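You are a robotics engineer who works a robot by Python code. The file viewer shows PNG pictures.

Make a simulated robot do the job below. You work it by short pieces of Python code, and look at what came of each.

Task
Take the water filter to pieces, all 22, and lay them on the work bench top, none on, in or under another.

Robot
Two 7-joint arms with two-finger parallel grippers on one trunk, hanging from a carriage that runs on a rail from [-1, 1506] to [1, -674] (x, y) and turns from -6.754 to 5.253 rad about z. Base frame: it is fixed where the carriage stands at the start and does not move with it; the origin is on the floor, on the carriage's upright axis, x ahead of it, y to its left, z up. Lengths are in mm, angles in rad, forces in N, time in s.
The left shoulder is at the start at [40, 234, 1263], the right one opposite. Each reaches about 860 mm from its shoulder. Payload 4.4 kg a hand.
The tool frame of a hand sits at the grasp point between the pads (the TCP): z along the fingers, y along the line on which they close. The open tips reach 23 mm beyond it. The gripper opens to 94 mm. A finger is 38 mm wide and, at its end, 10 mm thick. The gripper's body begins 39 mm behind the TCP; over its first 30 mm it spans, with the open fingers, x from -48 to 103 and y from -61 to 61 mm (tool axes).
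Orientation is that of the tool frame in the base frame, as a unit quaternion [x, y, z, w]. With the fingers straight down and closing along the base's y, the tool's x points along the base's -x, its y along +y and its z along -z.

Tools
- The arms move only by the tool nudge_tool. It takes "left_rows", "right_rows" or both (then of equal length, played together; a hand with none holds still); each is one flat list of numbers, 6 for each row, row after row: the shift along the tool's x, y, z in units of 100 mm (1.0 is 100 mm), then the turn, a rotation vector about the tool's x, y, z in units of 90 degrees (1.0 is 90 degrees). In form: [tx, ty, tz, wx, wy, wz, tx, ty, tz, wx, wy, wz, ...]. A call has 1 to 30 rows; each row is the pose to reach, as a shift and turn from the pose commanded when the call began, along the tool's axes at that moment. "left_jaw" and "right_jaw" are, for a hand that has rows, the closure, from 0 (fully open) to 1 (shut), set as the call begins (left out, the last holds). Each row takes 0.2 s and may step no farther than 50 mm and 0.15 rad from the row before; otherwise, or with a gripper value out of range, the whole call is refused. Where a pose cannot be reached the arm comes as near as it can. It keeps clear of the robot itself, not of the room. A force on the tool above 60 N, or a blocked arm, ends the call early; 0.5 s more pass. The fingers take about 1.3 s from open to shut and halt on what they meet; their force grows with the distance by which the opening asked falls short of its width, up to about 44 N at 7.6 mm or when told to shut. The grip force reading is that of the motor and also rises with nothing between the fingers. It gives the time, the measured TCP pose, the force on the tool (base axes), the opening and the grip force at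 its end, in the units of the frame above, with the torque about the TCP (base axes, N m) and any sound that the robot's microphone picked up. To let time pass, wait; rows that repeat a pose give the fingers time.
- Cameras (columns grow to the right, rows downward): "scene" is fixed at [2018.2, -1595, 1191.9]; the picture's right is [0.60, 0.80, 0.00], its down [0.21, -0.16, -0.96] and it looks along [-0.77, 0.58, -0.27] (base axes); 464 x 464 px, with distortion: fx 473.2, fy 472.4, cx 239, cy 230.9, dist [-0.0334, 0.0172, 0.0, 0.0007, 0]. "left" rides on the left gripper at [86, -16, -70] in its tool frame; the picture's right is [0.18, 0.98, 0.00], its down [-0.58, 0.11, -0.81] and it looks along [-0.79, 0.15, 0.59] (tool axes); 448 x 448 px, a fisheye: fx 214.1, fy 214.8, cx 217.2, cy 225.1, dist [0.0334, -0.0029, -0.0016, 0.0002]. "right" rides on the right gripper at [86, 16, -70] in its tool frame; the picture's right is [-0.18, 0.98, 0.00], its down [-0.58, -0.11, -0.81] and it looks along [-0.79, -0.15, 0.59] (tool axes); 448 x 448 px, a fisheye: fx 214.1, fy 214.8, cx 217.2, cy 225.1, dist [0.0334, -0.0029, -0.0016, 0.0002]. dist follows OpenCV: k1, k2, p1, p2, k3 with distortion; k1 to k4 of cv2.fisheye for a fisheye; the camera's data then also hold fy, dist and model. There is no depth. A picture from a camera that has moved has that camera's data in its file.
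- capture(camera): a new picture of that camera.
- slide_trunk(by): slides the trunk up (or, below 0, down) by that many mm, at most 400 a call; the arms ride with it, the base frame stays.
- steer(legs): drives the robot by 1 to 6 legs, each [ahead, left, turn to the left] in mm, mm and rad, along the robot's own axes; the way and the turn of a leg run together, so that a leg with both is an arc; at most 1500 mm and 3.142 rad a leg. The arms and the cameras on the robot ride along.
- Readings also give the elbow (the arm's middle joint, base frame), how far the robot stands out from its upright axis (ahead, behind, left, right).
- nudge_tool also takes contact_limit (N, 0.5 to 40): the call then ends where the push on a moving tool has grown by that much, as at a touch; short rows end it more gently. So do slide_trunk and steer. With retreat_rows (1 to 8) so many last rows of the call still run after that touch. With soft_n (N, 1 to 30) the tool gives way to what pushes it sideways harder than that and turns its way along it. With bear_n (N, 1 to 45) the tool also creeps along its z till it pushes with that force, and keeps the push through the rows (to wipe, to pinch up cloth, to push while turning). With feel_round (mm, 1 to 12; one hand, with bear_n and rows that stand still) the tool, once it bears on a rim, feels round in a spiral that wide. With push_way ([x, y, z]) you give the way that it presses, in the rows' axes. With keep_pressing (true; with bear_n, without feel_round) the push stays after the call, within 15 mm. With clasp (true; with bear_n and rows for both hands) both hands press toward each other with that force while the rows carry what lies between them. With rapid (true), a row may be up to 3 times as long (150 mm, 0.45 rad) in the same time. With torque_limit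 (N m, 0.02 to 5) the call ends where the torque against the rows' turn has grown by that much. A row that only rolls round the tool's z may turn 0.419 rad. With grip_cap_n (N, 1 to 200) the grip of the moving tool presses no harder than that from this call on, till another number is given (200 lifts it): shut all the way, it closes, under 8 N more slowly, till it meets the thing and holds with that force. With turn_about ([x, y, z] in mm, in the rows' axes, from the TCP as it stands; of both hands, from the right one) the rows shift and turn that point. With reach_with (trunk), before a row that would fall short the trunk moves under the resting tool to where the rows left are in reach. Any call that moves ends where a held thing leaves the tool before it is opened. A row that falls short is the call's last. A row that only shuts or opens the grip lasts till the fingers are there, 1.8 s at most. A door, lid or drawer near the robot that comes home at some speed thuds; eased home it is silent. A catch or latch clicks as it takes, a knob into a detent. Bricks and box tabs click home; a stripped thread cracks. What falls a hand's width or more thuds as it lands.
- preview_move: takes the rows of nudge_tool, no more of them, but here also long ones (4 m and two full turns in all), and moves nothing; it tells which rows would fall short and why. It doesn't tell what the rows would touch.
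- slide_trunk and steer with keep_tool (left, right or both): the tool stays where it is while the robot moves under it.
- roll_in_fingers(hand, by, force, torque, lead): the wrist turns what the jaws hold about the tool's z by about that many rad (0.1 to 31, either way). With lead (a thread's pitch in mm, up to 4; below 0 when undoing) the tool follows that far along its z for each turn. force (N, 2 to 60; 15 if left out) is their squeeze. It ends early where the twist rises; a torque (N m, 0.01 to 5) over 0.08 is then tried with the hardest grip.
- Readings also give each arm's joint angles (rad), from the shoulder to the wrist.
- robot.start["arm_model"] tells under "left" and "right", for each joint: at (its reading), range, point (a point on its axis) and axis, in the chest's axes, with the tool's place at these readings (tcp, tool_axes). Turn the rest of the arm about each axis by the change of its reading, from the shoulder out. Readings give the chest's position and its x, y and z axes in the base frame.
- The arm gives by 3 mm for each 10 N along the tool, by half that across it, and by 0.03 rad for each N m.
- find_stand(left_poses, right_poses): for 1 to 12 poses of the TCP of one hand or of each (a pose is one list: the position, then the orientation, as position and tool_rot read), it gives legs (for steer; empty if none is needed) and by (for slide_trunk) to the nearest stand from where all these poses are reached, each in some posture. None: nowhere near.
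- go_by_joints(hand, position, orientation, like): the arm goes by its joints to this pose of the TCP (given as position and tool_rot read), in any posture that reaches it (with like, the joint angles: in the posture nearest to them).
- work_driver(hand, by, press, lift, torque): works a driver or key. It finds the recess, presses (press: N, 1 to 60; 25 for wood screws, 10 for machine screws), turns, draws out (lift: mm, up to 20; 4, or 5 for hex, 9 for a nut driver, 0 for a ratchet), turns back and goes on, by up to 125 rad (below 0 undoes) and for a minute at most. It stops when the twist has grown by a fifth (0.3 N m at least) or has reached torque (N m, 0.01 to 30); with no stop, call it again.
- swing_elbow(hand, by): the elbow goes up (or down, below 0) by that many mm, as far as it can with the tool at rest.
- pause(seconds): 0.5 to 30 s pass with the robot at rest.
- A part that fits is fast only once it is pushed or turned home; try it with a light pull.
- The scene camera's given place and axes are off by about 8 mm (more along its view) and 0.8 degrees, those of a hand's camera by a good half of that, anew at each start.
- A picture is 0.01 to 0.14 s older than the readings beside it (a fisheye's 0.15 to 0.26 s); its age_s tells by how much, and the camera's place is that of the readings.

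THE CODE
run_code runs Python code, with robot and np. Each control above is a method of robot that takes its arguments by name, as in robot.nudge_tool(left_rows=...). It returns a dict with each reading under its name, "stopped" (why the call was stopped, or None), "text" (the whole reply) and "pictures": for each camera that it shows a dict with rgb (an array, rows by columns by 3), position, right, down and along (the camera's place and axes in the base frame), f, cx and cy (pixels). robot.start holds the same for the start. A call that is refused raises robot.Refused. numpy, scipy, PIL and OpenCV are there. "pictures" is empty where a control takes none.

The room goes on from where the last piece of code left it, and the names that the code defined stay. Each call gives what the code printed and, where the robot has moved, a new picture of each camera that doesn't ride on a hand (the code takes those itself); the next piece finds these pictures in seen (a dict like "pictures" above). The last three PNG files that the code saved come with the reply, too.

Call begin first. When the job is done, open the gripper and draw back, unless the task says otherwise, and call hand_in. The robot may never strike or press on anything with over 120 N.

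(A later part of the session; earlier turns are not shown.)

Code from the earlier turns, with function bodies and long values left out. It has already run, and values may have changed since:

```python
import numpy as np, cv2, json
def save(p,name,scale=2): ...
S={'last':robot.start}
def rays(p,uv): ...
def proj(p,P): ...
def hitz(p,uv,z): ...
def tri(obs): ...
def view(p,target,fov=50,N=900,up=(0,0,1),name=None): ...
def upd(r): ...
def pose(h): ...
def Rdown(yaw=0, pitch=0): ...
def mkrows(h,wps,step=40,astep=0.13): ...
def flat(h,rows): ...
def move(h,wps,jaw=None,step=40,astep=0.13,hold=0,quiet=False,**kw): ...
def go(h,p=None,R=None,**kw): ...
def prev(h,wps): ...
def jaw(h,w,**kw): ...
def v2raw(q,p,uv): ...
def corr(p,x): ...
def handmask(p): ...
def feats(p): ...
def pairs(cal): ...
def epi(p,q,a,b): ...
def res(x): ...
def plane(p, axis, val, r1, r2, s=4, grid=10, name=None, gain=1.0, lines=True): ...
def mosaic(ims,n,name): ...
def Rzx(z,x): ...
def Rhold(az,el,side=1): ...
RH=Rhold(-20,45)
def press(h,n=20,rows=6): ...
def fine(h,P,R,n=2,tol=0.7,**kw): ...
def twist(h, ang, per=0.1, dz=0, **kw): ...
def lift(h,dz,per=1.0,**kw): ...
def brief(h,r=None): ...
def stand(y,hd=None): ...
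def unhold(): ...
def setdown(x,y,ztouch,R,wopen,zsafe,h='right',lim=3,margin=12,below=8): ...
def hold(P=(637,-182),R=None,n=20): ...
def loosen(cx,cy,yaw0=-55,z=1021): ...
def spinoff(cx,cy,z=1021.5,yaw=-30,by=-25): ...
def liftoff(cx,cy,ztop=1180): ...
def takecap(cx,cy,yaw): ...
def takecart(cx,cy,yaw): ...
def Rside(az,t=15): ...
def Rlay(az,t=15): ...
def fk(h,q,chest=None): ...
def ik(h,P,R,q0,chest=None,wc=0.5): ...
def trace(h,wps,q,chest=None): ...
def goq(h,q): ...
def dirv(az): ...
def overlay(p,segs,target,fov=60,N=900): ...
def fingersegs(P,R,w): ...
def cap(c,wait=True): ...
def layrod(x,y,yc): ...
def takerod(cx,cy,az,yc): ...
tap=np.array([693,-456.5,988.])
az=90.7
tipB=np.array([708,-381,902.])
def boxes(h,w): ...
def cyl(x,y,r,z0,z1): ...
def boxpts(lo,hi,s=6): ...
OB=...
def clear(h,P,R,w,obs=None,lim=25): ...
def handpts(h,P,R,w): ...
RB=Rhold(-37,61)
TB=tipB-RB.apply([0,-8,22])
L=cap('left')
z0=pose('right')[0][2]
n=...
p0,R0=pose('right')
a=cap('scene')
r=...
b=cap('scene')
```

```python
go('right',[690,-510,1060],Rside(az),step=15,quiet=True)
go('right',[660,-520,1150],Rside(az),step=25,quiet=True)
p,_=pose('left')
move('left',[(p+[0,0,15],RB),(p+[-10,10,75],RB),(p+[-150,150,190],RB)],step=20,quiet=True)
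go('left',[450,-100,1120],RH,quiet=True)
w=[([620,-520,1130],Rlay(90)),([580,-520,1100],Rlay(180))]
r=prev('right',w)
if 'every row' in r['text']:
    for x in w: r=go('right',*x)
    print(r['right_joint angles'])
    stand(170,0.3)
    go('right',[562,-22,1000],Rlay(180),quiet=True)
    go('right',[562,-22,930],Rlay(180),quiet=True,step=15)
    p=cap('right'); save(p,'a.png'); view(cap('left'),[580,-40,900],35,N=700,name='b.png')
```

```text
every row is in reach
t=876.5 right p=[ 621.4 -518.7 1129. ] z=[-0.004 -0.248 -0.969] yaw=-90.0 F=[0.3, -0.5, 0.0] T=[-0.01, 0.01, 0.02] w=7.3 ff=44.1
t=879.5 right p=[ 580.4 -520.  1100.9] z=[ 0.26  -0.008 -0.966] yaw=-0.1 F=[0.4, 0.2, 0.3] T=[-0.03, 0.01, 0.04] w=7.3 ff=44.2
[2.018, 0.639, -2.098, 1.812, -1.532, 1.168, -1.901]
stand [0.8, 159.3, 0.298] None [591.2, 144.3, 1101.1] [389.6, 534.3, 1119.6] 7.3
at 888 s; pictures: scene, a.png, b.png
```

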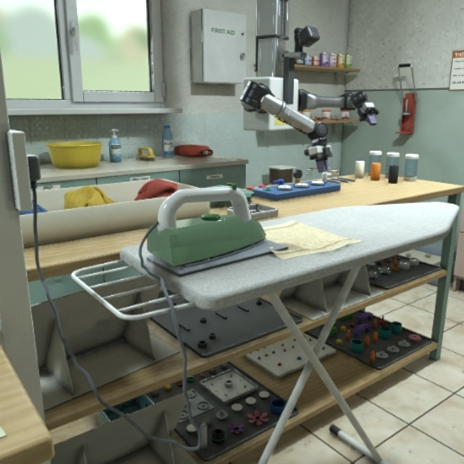

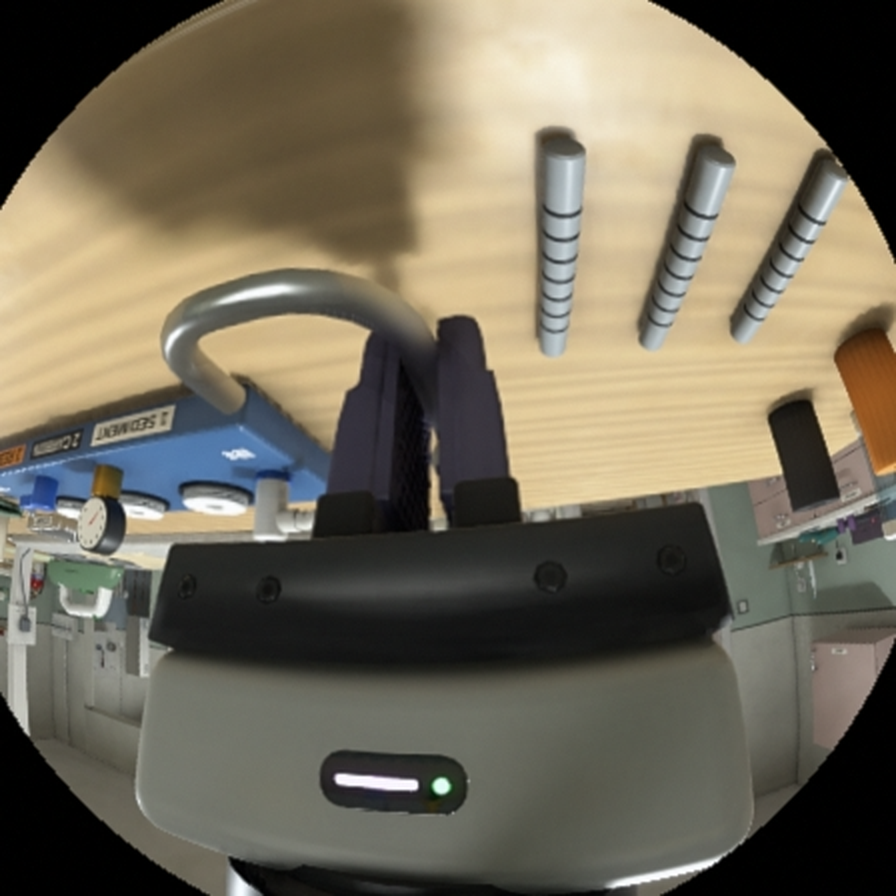

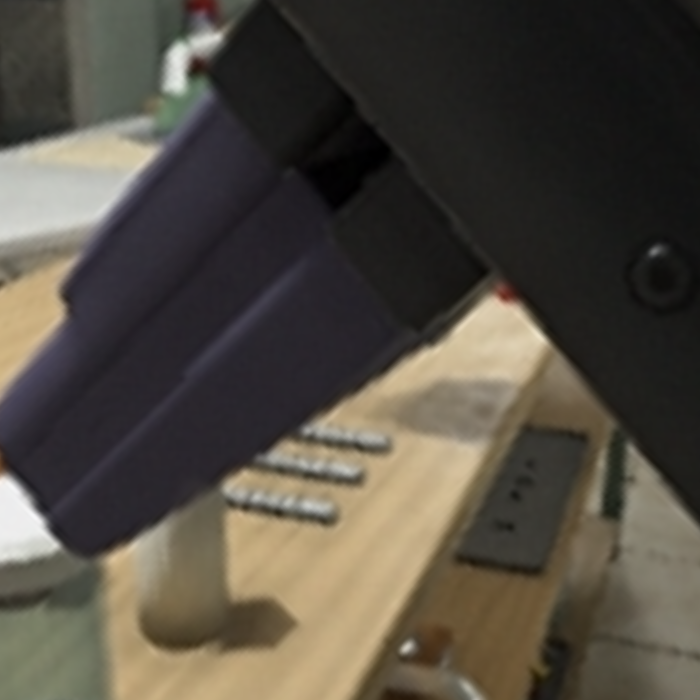

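```python
go('right',[564,-24,900],Rlay(180),quiet=True,step=6,hold=1)
r=go('right',[564,-24,878],Rlay(180),step=2,contact_limit=3)
assert r['stopped']
jaw('right',18); upd(robot.pause(seconds=1.0))
p,_=pose('right')
go('right',p+[0,0,25],None,step=4,quiet=True)
go('right',p+[0,0,90],None,step=20,quiet=True)
go('right',[640,-24,1020],Rdown(0),quiet=True,jaw=0)
plane(cap('right'),'z',866,(460,700),(-160,150),s=3,name='a.png')
```

```text
t=892.1 right p=[562.9 -25.3 888. ] z=[ 0.258 -0.003 -0.966] yaw=-0.4 F=[-0.1, -0.1, 0.6] T=[0.0, 0.06, 0.02] w=7.3 ff=43.9 STOP=stopped in row 9 (right hand): the force on the tool changed by as much as was asked; the commanded pose now l
t=893.0 right p=[562.9 -25.3 888. ] z=[ 0.258 -0.003 -0.966] yaw=-0.4 F=[0.3, -0.1, 0.2] T=[-0.01, -0.04, -0.02] w=17.6 ff=0.6
at 899 s; pictures: scene, a.png
```

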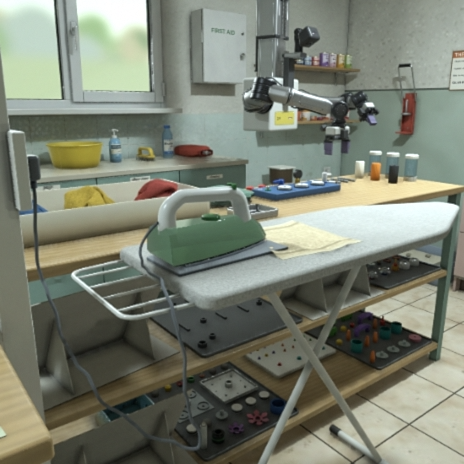

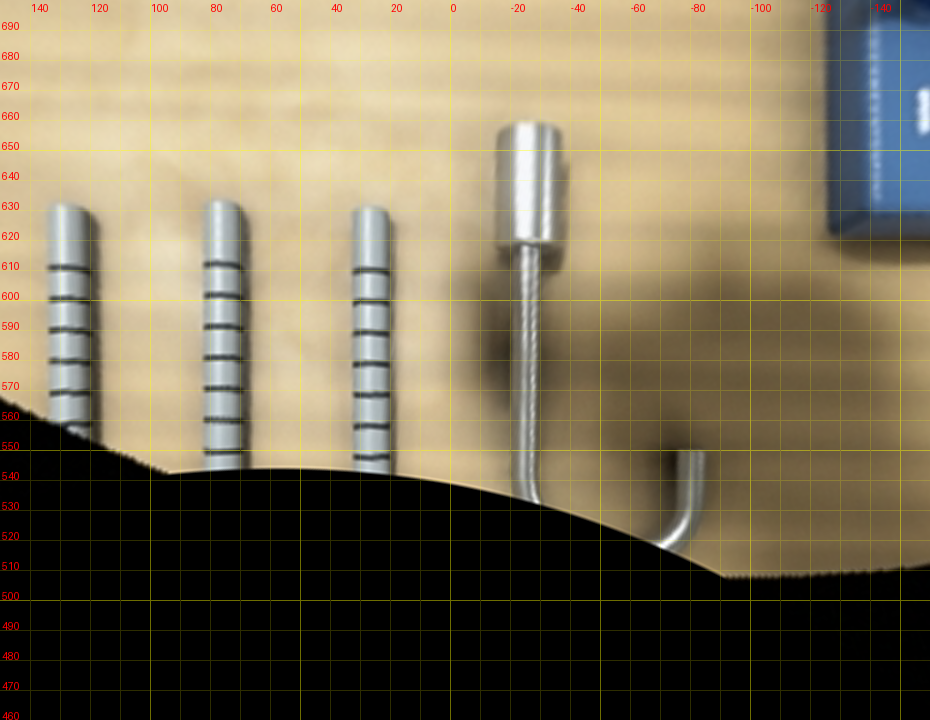

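```python
go('right',[660,-24,1090],Rdown(0),quiet=True)
stand(-150,0.2)
go('right',[690,-230,1040],Rdown(0),quiet=True); A=cap('right')
go('right',[690,-400,1040],Rdown(0),quiet=True); B=cap('right')
mosaic([plane(A,'z',890,(610,770),(-400,-100),s=5),plane(B,'z',890,(610,770),(-500,-200),s=5)],1,'a.png')
OB.pop('tap'); OB['tapflat']=boxpts((505,-85,860),(660,-14,883),10); OB['stub']=cyl(693,-456.5,12,890,910)
Rr=Rdown(-269.3); Pr=np.array([644.5,-256,948])
print(clear('right',Pr,Rr,34))
for tp,a_,e_ in [((648,-165),-45,50),((645,-160),-40,50),((645,-165),-30,48)]:
    R_=Rhold(a_,e_); T_=np.array([*tp,890])-R_.apply([0,-8,22]); print(tp,a_,e_,T_.round(),clear('left',T_,R_,0),clear('left',T_,R_,0,{'R':handpts('right',Pr,Rr,34)},40))
```

```text
stand [-0.6, -154.8, 0.202] None [641.9, -396.3, 1089.7] [424.6, 183.6, 1119.3] 94.1
[(6, 'gauge', 'f+'), (6, 'gauge', 'f-')]
(648, -165) -45 50 [ 642. -159.  912.] [(0, 'base', 'f-'), (4, 'base', 'f+'), (11, 'inlet', 'f+'), (12, 'inlet', 'f-'), (19, 'tapflat', 'body')] [(13, 'R', 'body'), (28, 'R', 'bump')]
(645, -160) -40 50 [ 639. -155.  912.] [(0, 'base', 'f-'), (4, 'base', 'f+'), (9, 'inlet', 'f+'), (14, 'inlet', 'f-'), (19, 'tapflat', 'body')] [(17, 'R', 'body'), (29, 'R', 'bump')]
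(645, -165) -30 48 [ 637. -161.  912.] [(0, 'base', 'f-'), (5, 'base', 'f+'), (10, 'inlet', 'f+'), (17, 'inlet', 'f-'), (23, 'tapflat', 'body')] [(13, 'R', 'body'), (22, 'R', 'bump'), (37, 'R', 'wrist')]
at 908 s; pictures: scene, a.png
```

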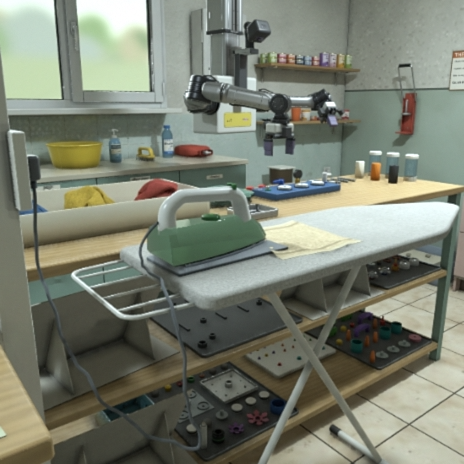

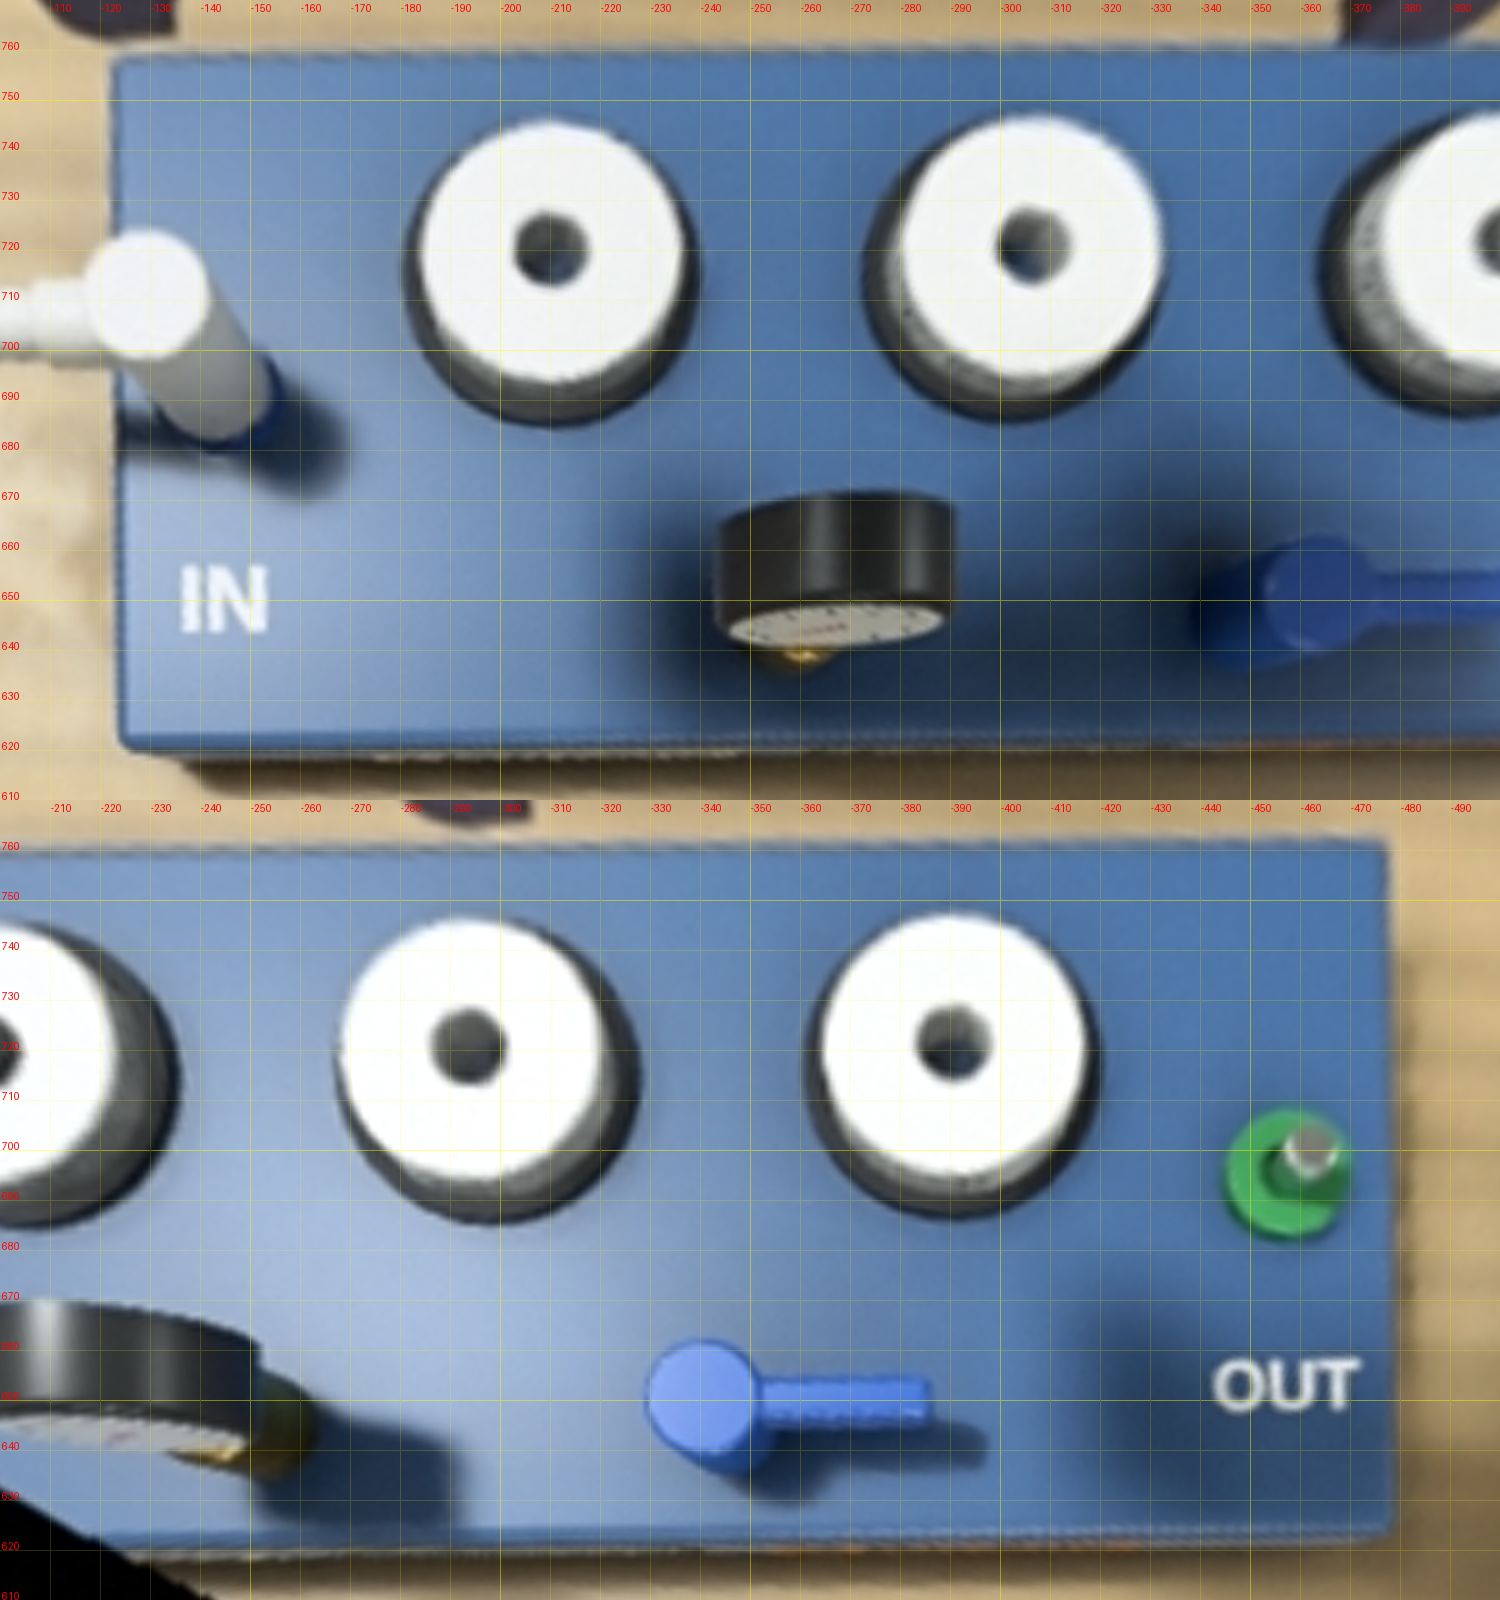

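```python
def holdat(tip,az,el,n=25,zt=890):
    R_=Rhold(az,el); T_=np.array([tip[0],tip[1],zt])-R_.apply([0,-8,22]); S['RB']=R_
    p,_=pose('left')
    w=[(T_+[-130,110,190],R_),(T_+[-10,10,70],R_),(T_,R_)]
    pv=robot.preview_move(left_rows=flat('left',w))
    if 'every row' not in pv['text']: print(pv['text']); return False
    move('left',w[:2],step=30,quiet=True)
    r=go('left',T_+[0,0,14],R_,step=10,quiet=True,hold=1,contact_limit=4)
    if r['stopped']: return False
    r=go('left',T_+[0,0,-8],R_,step=2,contact_limit=4)
    if not r['stopped']: return False
    press('left',n); return True
def unhold2():
    p,_=pose('left'); R_=S['RB']
    move('left',[(p+[0,0,15],R_),(p+[-10,10,75],R_),(p+[-150,150,200],R_)],step=20,quiet=True)
go('right',[645,-330,1060],Rdown(-90),quiet=True,jaw=1-36/94.2)
go('right',[645,-330,1060],Rdown(-180),quiet=True)
r=go('right',[645,-330,1060],Rr); print(r['right_joint angles'])
ok=holdat((642,-159),-40,48)
if ok:
    Pr=np.array([645.5,-256.3,948])
    go('right',Pr+[0,0,90],Rr,quiet=True,step=20)
    r=go('right',Pr+[0,0,40],Rr,step=8,contact_limit=3)
    p=cap('right'); mosaic([plane(p,'z',930,(600,700),(-310,-210),s=7),view(cap('left'),[645,-256,950],80,N=700)['rgb']],2,'a.png')
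```

```text
t=916.6 right p=[ 646.  -329.3 1060.9] z=[-0.001 -0.007 -1.   ] yaw=90.8 F=[0.0, -0.8, 0.8] T=[0.01, 0.02, 0.02] w=36.3 ff=0.0
[1.934, 0.723, -2.166, 1.473, -1.257, 1.271, 2.382]
t=925.5 left p=[ 635.2 -153.3  913. ] z=[ 0.51  -0.433 -0.744] yaw=-130.2 F=[0.2, 0.7, -0.4] T=[0.01, -0.01, 0.02] w=0.1 ff=32.8 STOP=stopped in row 9 (left hand): the force on the tool changed by as much as was asked; the commanded pose now li
t=927.0 left p=[ 634.9 -153.2  912.7] z=[ 0.517 -0.437 -0.736] yaw=-130.6 F=[-8.4, 3.1, 25.1] T=[-0.14, 0.05, 0.05] w=0.1 ff=33.1
t=931.2 right p=[ 644.4 -254.6  986.9] z=[-0.004  0.004 -1.   ] yaw=90.6 F=[-0.5, -0.2, 0.8] T=[-0.01, 0.0, 0.0] w=36.3 ff=0.0
at 932 s; pictures: scene, a.png
```

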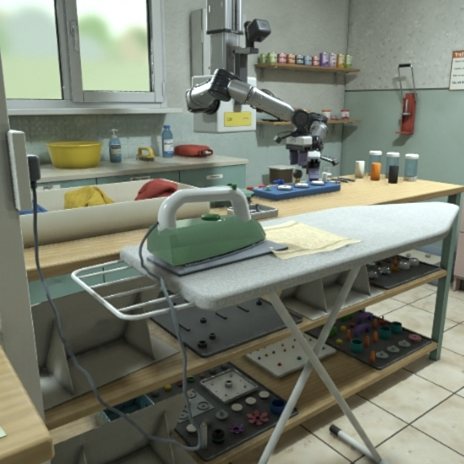

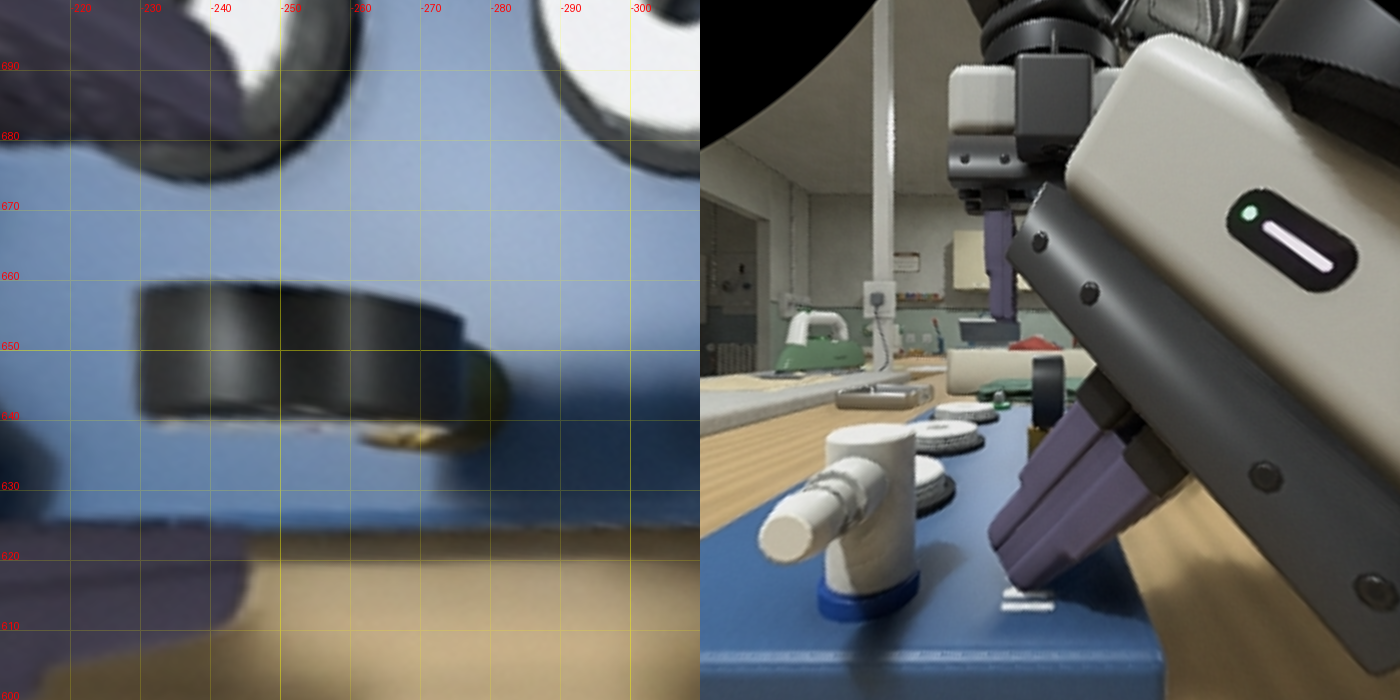

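```python
def pulltest(fmax=13,nmax=12,rise=5):
    z0=pose('right')[0][2]; n=0
    for i in range(nmax):
        r=lift('right',1.0); n+=1
        if 'pop' in r['text']: return True,n
        if r['right_position'][2]>z0+rise and r['right_force'][2]>-4: return True,n
        if r['right_force'][2]<-fmax: break
    return False,n
Pr=np.array([645.5,-256.3,945])
r=go('right',Pr,Rr,step=5,contact_limit=3)
assert not r['stopped']
r=jaw('right',0,grip_cap_n=35); upd(robot.pause(seconds=0.5)); brief('right')
ok,n=pulltest(); print(ok,n); brief('left')
mosaic([view(cap('right'),[645,-256,920],60,N=700)['rgb'],view(cap('left'),[645,-256,930],50,N=700)['rgb']],2,'a.png')
```

```text
t=934.0 right p=[ 645.1 -257.1  944.7] z=[ 0.003  0.    -1.   ] yaw=90.6 F=[-1.0, 0.6, -0.2] T=[-0.02, -0.02, -0.01] w=36.3 ff=0.1
t=935.1 right p=[ 646.2 -258.4  945.9] z=[ 0.006  0.    -1.   ] yaw=90.5 F=[1.0, -0.3, 0.9] T=[0.0, 0.0, -0.02] w=15.0 ff=32.6
t=935.6 right p=[ 646.1 -258.4  945.9] z=[ 0.006  0.    -1.   ] yaw=90.5 F=[1.5, -1.0, 1.4] T=[-0.04, -0.01, 0.0] w=15.2 ff=33.0
t=935.9 right p=[ 646.1 -258.4  945.9] z=[ 0.006  0.    -1.   ] yaw=90.5 F=[3.4, -1.4, 0.5] T=[0.05, 0.01, -0.01] w=15.2 ff=32.9
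t=936.2 right p=[ 646.1 -258.4  945.9] z=[ 0.006  0.    -1.   ] yaw=90.5 F=[1.9, 0.5, -1.6] T=[0.02, -0.03, -0.04] w=15.2 ff=32.8
t=936.7 right p=[ 646.1 -258.4  945.9] z=[ 0.006  0.    -1.   ] yaw=90.5 F=[5.1, 1.7, -8.6] T=[0.04, 0.01, -0.01] w=15.2 ff=33.0
t=937.1 right p=[ 646.1 -258.4  945.9] z=[ 0.006  0.    -1.   ] yaw=90.5 F=[6.4, 1.0, -7.8] T=[0.02, 0.02, -0.06] w=15.2 ff=33.3
t=938.1 right p=[ 646.7 -257.7  951. ] z=[ 0.007  0.001 -1.   ] yaw=90.6 F=[1.9, -0.6, -0.2] T=[-0.08, -0.12, -0.02] w=15.2 ff=32.9
   >> heard: pop
True 5
t=938.1 left p=[ 635.  -153.2  912.7] z=[ 0.517 -0.439 -0.735] yaw=-130.7 F=[-8.6, 3.7, 25.2] T=[-0.11, 0.15, 0.04] w=0.1 ff=33.1
   >> heard: pop
at 939 s; pictures: scene, a.png
```

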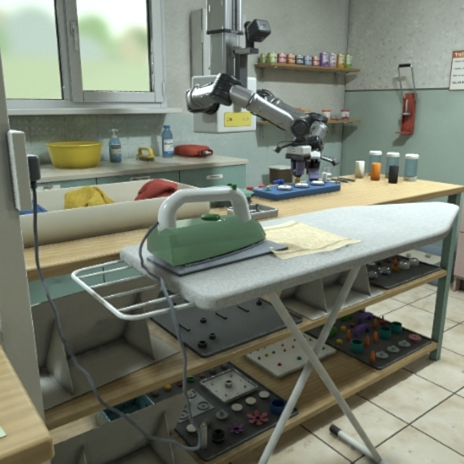

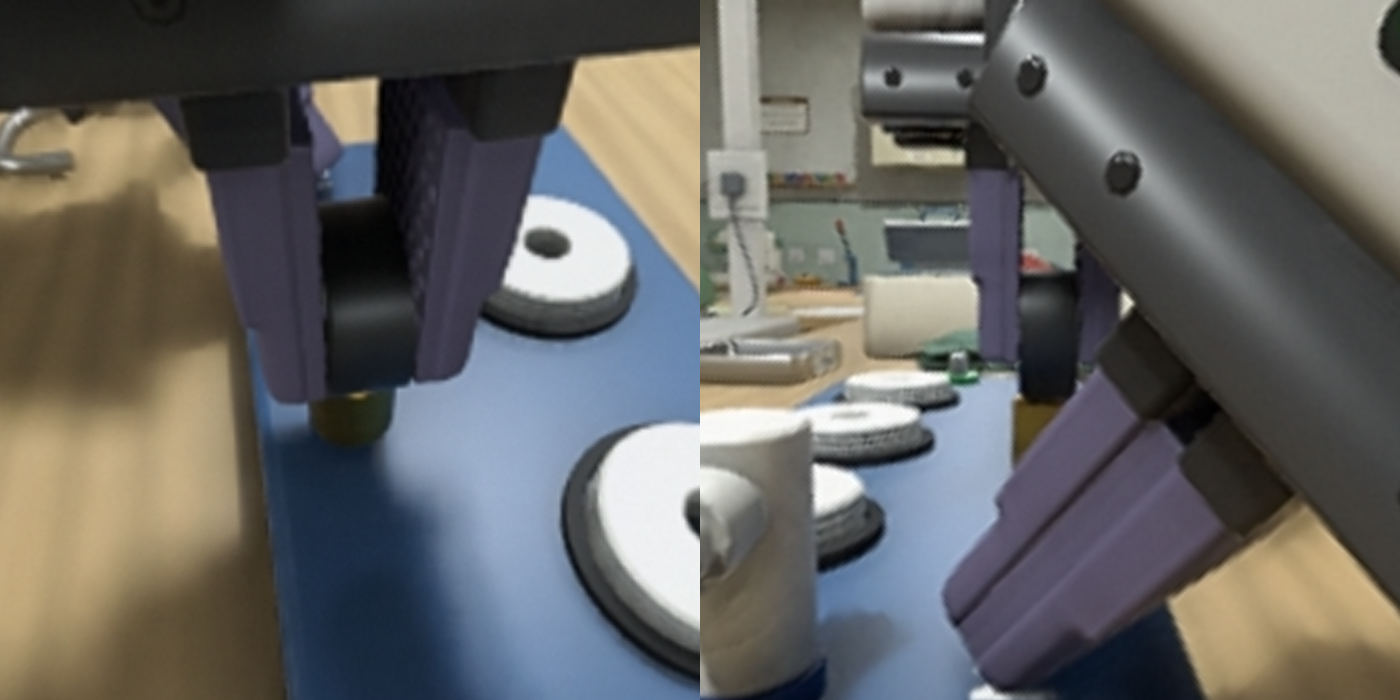

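```python
p0,R0=pose('right')
r=go('right',p0+[-0.5,0,25],R0,step=3,contact_limit=8)
assert not r['stopped']
go('right',[645,-270,1010],R0,step=15,quiet=True)
a=cap('left'); b=cap('right')
go('right',[600,-420,1010],R0,quiet=True)
ok=setdown(579,-500,916,Rr,28,1010)
mosaic([view(a,[645,-256,940],50,N=600)['rgb'],view(b,[645,-256,910],60,N=600)['rgb'],view(cap('right'),[579,-480,880],70,N=600)['rgb']],3,'a.png')
```

```text
t=940.8 right p=[ 644.9 -256.6  974.9] z=[ 0.004  0.001 -1.   ] yaw=90.6 F=[-0.5, 0.7, -0.1] T=[0.02, 0.04, -0.01] w=15.2 ff=33.2
t=949.8 right p=[ 577.7 -500.4  914.8] z=[ 0.003  0.    -1.   ] yaw=90.6 F=[-0.2, 0.6, -0.2] T=[0.02, -0.01, 0.0] w=15.2 ff=32.6 STOP=stopped in row 8 (right hand): the force on the tool changed by as much as was asked; the commanded pose now l
t=950.5 right p=[ 577.9 -500.7  915. ] z=[ 0.006  0.    -1.   ] yaw=90.6 F=[-0.8, 1.1, -0.5] T=[0.05, -0.01, -0.02] w=28.0 ff=0.1
t=952.7 right p=[ 577.5 -501.  1010.1] z=[ 0.006  0.    -1.   ] yaw=90.6 F=[0.0, -0.8, -0.3] T=[-0.03, 0.02, 0.01] w=28.0 ff=0.0
at 953 s; pictures: scene, a.png
```

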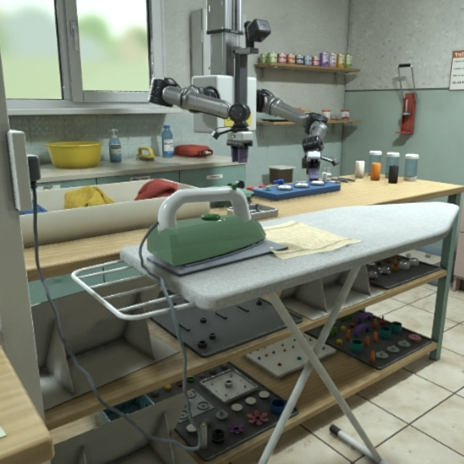

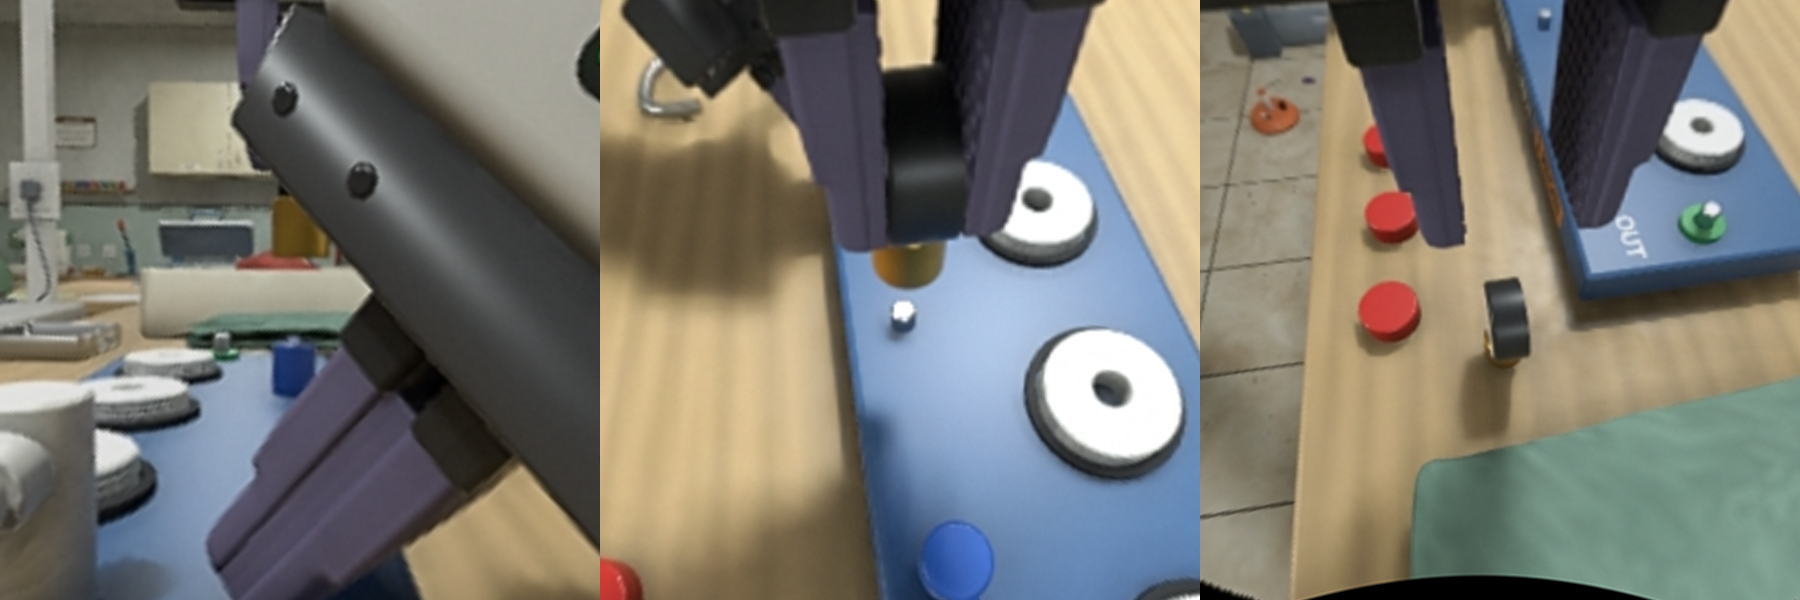

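```python
OB.pop('gauge'); OB['gstub']=cyl(645.5,-256.3,5,890,908); OB['gaugeB']=boxpts((568,-519,860),(589,-481,920))
Pr=np.array([646.3,-346,918])
R_=Rhold(-30,48); T_=np.array([650,-215,890])-R_.apply([0,-8,22])
print(clear('left',T_,R_,0),clear('left',T_,R_,0,{'R':handpts('right',Pr,Rr,36)},40),clear('right',Pr,Rr,36))
p,_=pose('left'); move('left',[(p+[0,0,15],None),(p+[-10,0,70],None)],step=15,quiet=True)
go('left',T_+[-5,0,60],R_,step=15,quiet=True); S['RB']=R_
r=go('left',T_+[0,0,14],R_,step=10,quiet=True,hold=1,contact_limit=4); assert not r['stopped']
r=go('left',T_+[0,0,-8],R_,step=2,contact_limit=4); assert r['stopped']
press('left',25)
go('right',Pr+[0,0,90],Rr,quiet=True,jaw=1-36/94.2)
r=go('right',Pr+[0,0,35],Rr,step=10,quiet=True,hold=1)
a=cap('right')
r=go('right',Pr,Rr,step=5,contact_limit=3); assert not r['stopped']
r=jaw('right',0,grip_cap_n=35); upd(robot.pause(seconds=0.5)); brief('right')
ok,n=pulltest(); print(ok,n); brief('left')
mosaic([view(a,[646,-346,910],60,N=600)['rgb'],view(cap('right'),[646,-346,910],60,N=600)['rgb']],2,'a.png')
```

```text
[(0, 'base', 'f-'), (5, 'base', 'f+'), (9, 'b1', 'f+'), (14, 'gstub', 'f+'), (17, 'gstub', 'f-'), (19, 'inlet', 'cam'), (20, 'b1', 'f-')] [] [(5, 'base', 'f+'), (5, 'base', 'f-'), (7, 'valve', 'f+'), (9, 'valve', 'f-'), (15, 'b2', 'f-'), (16, 'b3', 'f-')]
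t=960.5 left p=[ 643.2 -209.1  913.3] z=[ 0.58  -0.335 -0.742] yaw=-119.9 F=[0.9, 0.0, 0.5] T=[-0.01, 0.06, 0.01] w=0.1 ff=33.5 STOP=stopped in row 9 (left hand): the force on the tool changed by as much as was asked; the commanded pose now li
t=961.9 left p=[ 643. -209.  913.] z=[ 0.585 -0.34  -0.736] yaw=-120.1 F=[-7.8, 3.6, 24.6] T=[0.05, -0.05, 0.02] w=0.1 ff=33.1
t=967.6 right p=[ 646.6 -344.4  916.8] z=[ 0.001  0.001 -1.   ] yaw=90.6 F=[-0.3, 0.3, 0.0] T=[-0.01, 0.05, 0.03] w=36.0 ff=0.1
t=968.8 right p=[ 647.  -344.2  917.3] z=[ 0. -0. -1.] yaw=90.6 F=[2.5, 0.7, 0.9] T=[0.0, -0.02, 0.02] w=20.1 ff=31.9
t=969.3 right p=[ 647.  -344.2  917.3] z=[ 0. -0. -1.] yaw=90.6 F=[2.6, 2.7, 0.3] T=[-0.02, -0.04, 0.0] w=20.1 ff=31.3
t=969.6 right p=[ 647.  -344.2  917.3] z=[ 0. -0. -1.] yaw=90.6 F=[3.7, 1.4, -2.4] T=[-0.01, -0.03, -0.03] w=20.1 ff=31.4
t=969.9 right p=[ 647.  -344.2  917.3] z=[ 0. -0. -1.] yaw=90.6 F=[5.0, 1.5, -4.8] T=[0.0, -0.09, 0.0] w=20.1 ff=31.1
t=970.2 right p=[ 647.  -344.2  917.3] z=[ 0. -0. -1.] yaw=90.6 F=[6.3, 0.9, -6.5] T=[0.01, -0.05, 0.01] w=20.1 ff=31.4
t=970.5 right p=[ 647.  -344.2  917.3] z=[ 0.    -0.003 -1.   ] yaw=90.7 F=[4.2, 0.2, -7.7] T=[0.03, -0.09, 0.02] w=20.1 ff=30.9
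t=971.2 right p=[ 646.2 -345.2  922.6] z=[-0.003 -0.003 -1.   ] yaw=90.7 F=[1.7, 0.1, -0.9] T=[-0.05, -0.03, -0.04] w=20.1 ff=31.4
   >> heard: pop
True 5
t=971.2 left p=[ 643.1 -209.1  913. ] z=[ 0.585 -0.34  -0.736] yaw=-120.1 F=[-7.8, 3.4, 24.9] T=[0.04, -0.03, -0.02] w=0.1 ff=33.0
   >> heard: pop
at 972 s; pictures: scene, a.png
```

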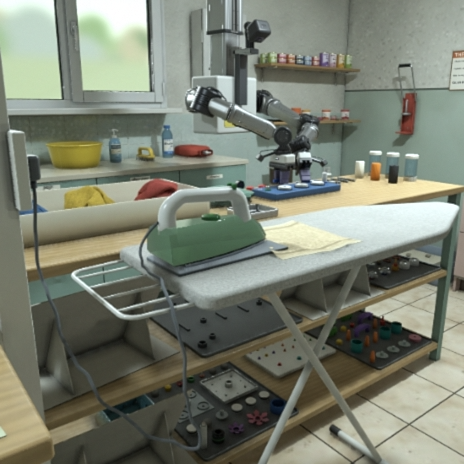

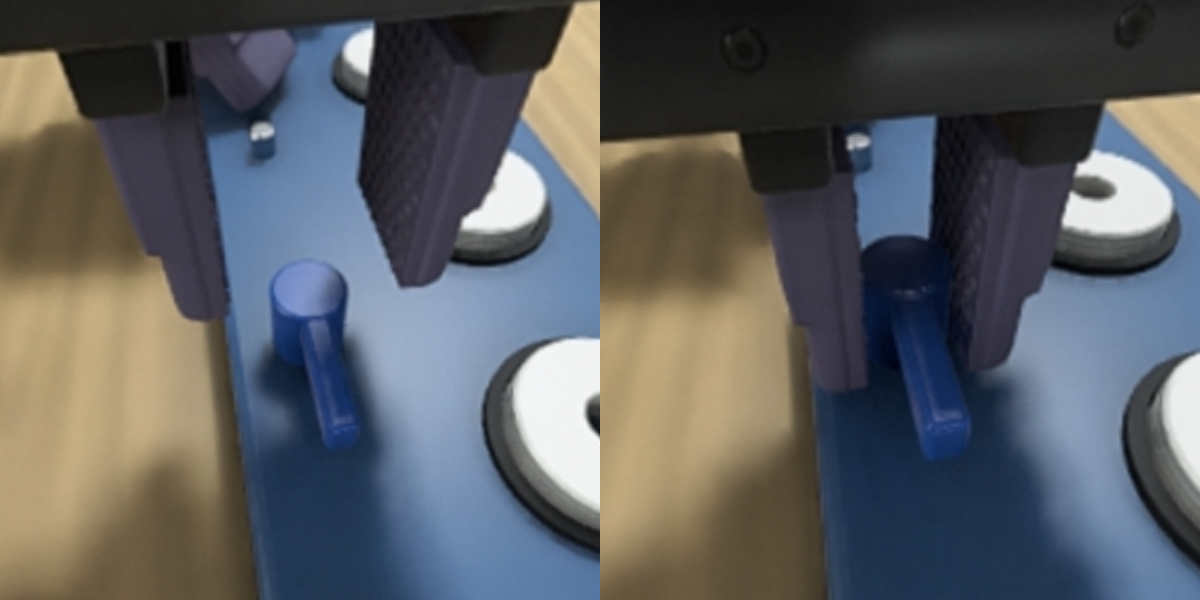

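```python
p0,R0=pose('right')
r=go('right',p0+[0,0,25],R0,step=3,contact_limit=8)
assert not r['stopped']
go('right',[646,-350,985],R0,step=15,quiet=True)
b=cap('right')
ok=setdown(579,-362,888,Rr,32,985,margin=10)
mosaic([view(b,[645,-346,910],60,N=600)['rgb'],view(cap('right'),[579,-400,880],80,N=600)['rgb']],2,'a.png')
```

```text
t=974.0 right p=[ 646.4 -344.6  947.6] z=[-0.001 -0.001 -1.   ] yaw=90.7 F=[0.7, -0.1, -0.6] T=[0.0, 0.0, -0.01] w=20.1 ff=31.6
t=980.4 right p=[ 578.2 -362.6  887.2] z=[-0.001 -0.001 -1.   ] yaw=90.6 F=[-0.5, -0.7, -0.5] T=[-0.02, 0.01, -0.01] w=20.1 ff=31.7 STOP=stopped in row 8 (right hand): the force on the tool changed by as much as was asked; the commanded pose now l
t=981.5 right p=[ 580.1 -363.   886.3] z=[ 0. -0. -1.] yaw=90.6 F=[0.3, 0.1, -0.3] T=[0.02, -0.04, 0.01] w=32.0 ff=0.1
t=984.4 right p=[ 581.1 -363.2  985. ] z=[ 0. -0. -1.] yaw=90.6 F=[0.0, -0.6, 0.1] T=[-0.01, -0.01, 0.01] w=32.0 ff=0.0
at 985 s; pictures: scene, a.png
```

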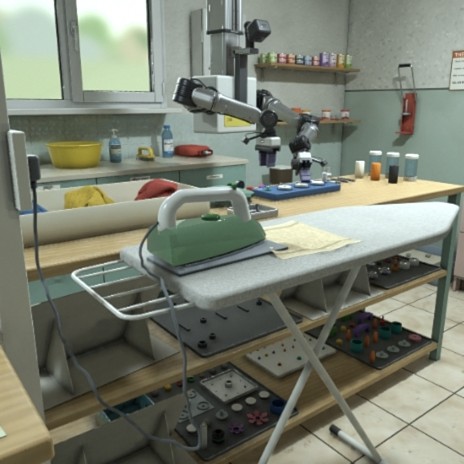

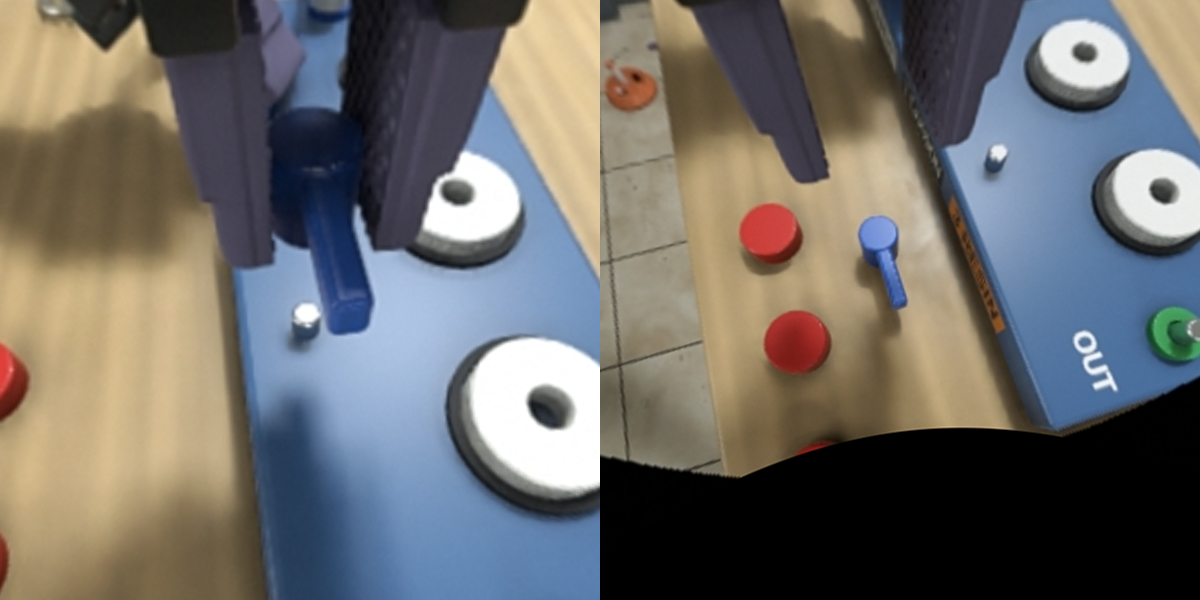

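```python
OB.pop('valve'); OB['vstub']=cyl(646,-346,5,890,908); OB['valveB']=boxpts((568,-403,860),(590,-352,885))
go('right',[560,-420,1080],Rr,quiet=True,jaw=1.0)
unhold2()
stand(-300,0.0)
RRh=Rhold(35,60,-1); TR=np.array([708,-303,902])-RRh.apply([0,8,22]); print(TR,RRh.as_matrix().round(2))
Pl=np.array([689.5,-145.3,926]); Rl=Rdown(-89.3)
print(clear('right',TR,RRh,0),clear('left',Pl,Rl,40),clear('right',TR,RRh,0,{'L':handpts('left',Pl,Rl,40)},60))
prev('right',[(TR+[-100,-80,170],RRh),(TR+[0,0,60],RRh),(TR,RRh)])
prev('left',[(Pl+[-60,0,140],Rl),(Pl+[0,0,80],Rl),(Pl,Rl),(Pl+[0,0,80],Rl),([560,-165,1000],Rl),([560,-165,890],Rl)])
print(S['last']['text'])
```

```text
stand [2.3, -296.5, 0.007] None [492.6, -671.1, 1077.8] [503.6, -307.2, 1103.7] 0.3
[ 704.66457935 -305.33548668  925.05255888] [[ 0.57 -0.71  0.41]
 [-0.82 -0.5   0.29]
 [ 0.   -0.5  -0.87]]
[(2, 'b2', 'f+'), (4, 'b2', 'f-'), (8, 'base', 'f+'), (15, 'base', 'f-'), (19, 'vstub', 'body')] [(6, 'inlet', 'f-'), (10, 'inlet', 'f+'), (13, 'base', 'f+'), (13, 'base', 'f-'), (18, 'b1', 'f+')] []
every row is in reach
every row is in reach
time_s: 992.2
left_position: [503.6, -307.2, 1103.7]
left_tool_rot: [0.852, 0.386, 0.146, 0.322]
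left_force: [0.3, 0.0, -0.1]
left_torque: [0.03, 0.01, 0.03]
left_width: 0.1
left_finger_force: 32.9
left_joint angles: [1.499, 0.489, -1.482, 2.044, 0.984, -1.171, -0.653]
left_elbow: [384.5, 86.2, 1202.4]
right_position: [492.6, -671.1, 1077.8]
right_tool_rot: [-0.64, 0.768, -0.002, 0.003]
right_force: [0.1, -0.2, 0.0]
right_torque: [-0.03, 0.02, 0.01]
right_width: 0.3
right_finger_force: 29.5
right_joint angles: [1.911, 1.126, -1.958, 1.857, -1.457, 1.45, 2.454]
right_elbow: [224.3, -855.7, 1271.6]
trunk travel left (down, up): [-360.0, 410.0]
robot x, y, heading: [2.3, -296.5, 0.007]
stands out: [543.0, 94.0, 447.0, 637.0]
chest position: [0.3, -297.2, 1222.4]
chest axes: [[1.0, 0.0055, 0.0], [-0.0055, 1.0, -0.0003], [0.0, 0.0003, 1.0]]
at 992 s; pictures: scene
```

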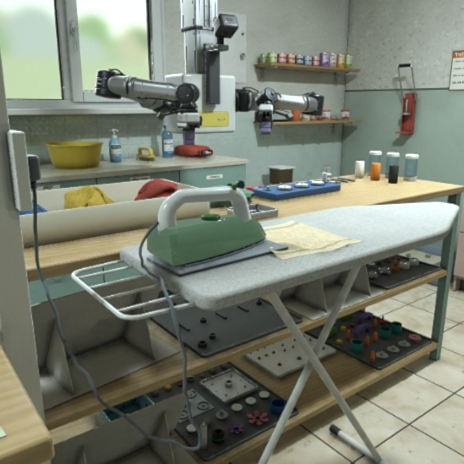

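```python
go('left',Pl+[-60,0,140],Rl,quiet=True,jaw=1-40/94.2)
go('left',Pl+[0,0,80],Rl,quiet=True,step=20)
move('right',[(TR+[-100,-80,170],RRh),(TR+[0,0,60],RRh)],step=30,quiet=True)
r=go('right',TR+[0,0,14],RRh,step=10,quiet=True,hold=1,contact_limit=4); assert not r['stopped']
r=go('right',TR+[0,0,-8],RRh,step=2,contact_limit=4); assert r['stopped']
press('right',25)
r=go('left',Pl+[0,0,40],Rl,step=10,hold=1)
a=cap('left')
mosaic([plane(a,'z',931,(640,740),(-190,-90),s=7),view(a,[689,-145,920],70,N=700)['rgb']],2,'a.png')
```

```text
t=1005.0 right p=[ 703.5 -306.   926.8] z=[ 0.41   0.283 -0.867] yaw=124.9 F=[-0.4, -0.2, 0.6] T=[-0.03, 0.04, -0.01] w=0.3 ff=29.1 STOP=stopped in row 9 (right hand): the force on the tool changed by as much as was asked; the commanded pose now l
t=1006.4 right p=[ 703.4 -306.1  926.7] z=[ 0.413  0.285 -0.865] yaw=124.7 F=[-9.6, -4.1, 23.9] T=[-0.01, 0.11, -0.04] w=0.3 ff=28.8
t=1007.6 left p=[ 688.7 -146.1  965.7] z=[ 0.003  0.006 -1.   ] yaw=-89.5 F=[0.6, -0.5, -0.1] T=[0.01, 0.0, 0.01] w=40.1 ff=0.1
at 1008 s; pictures: scene, a.png
```

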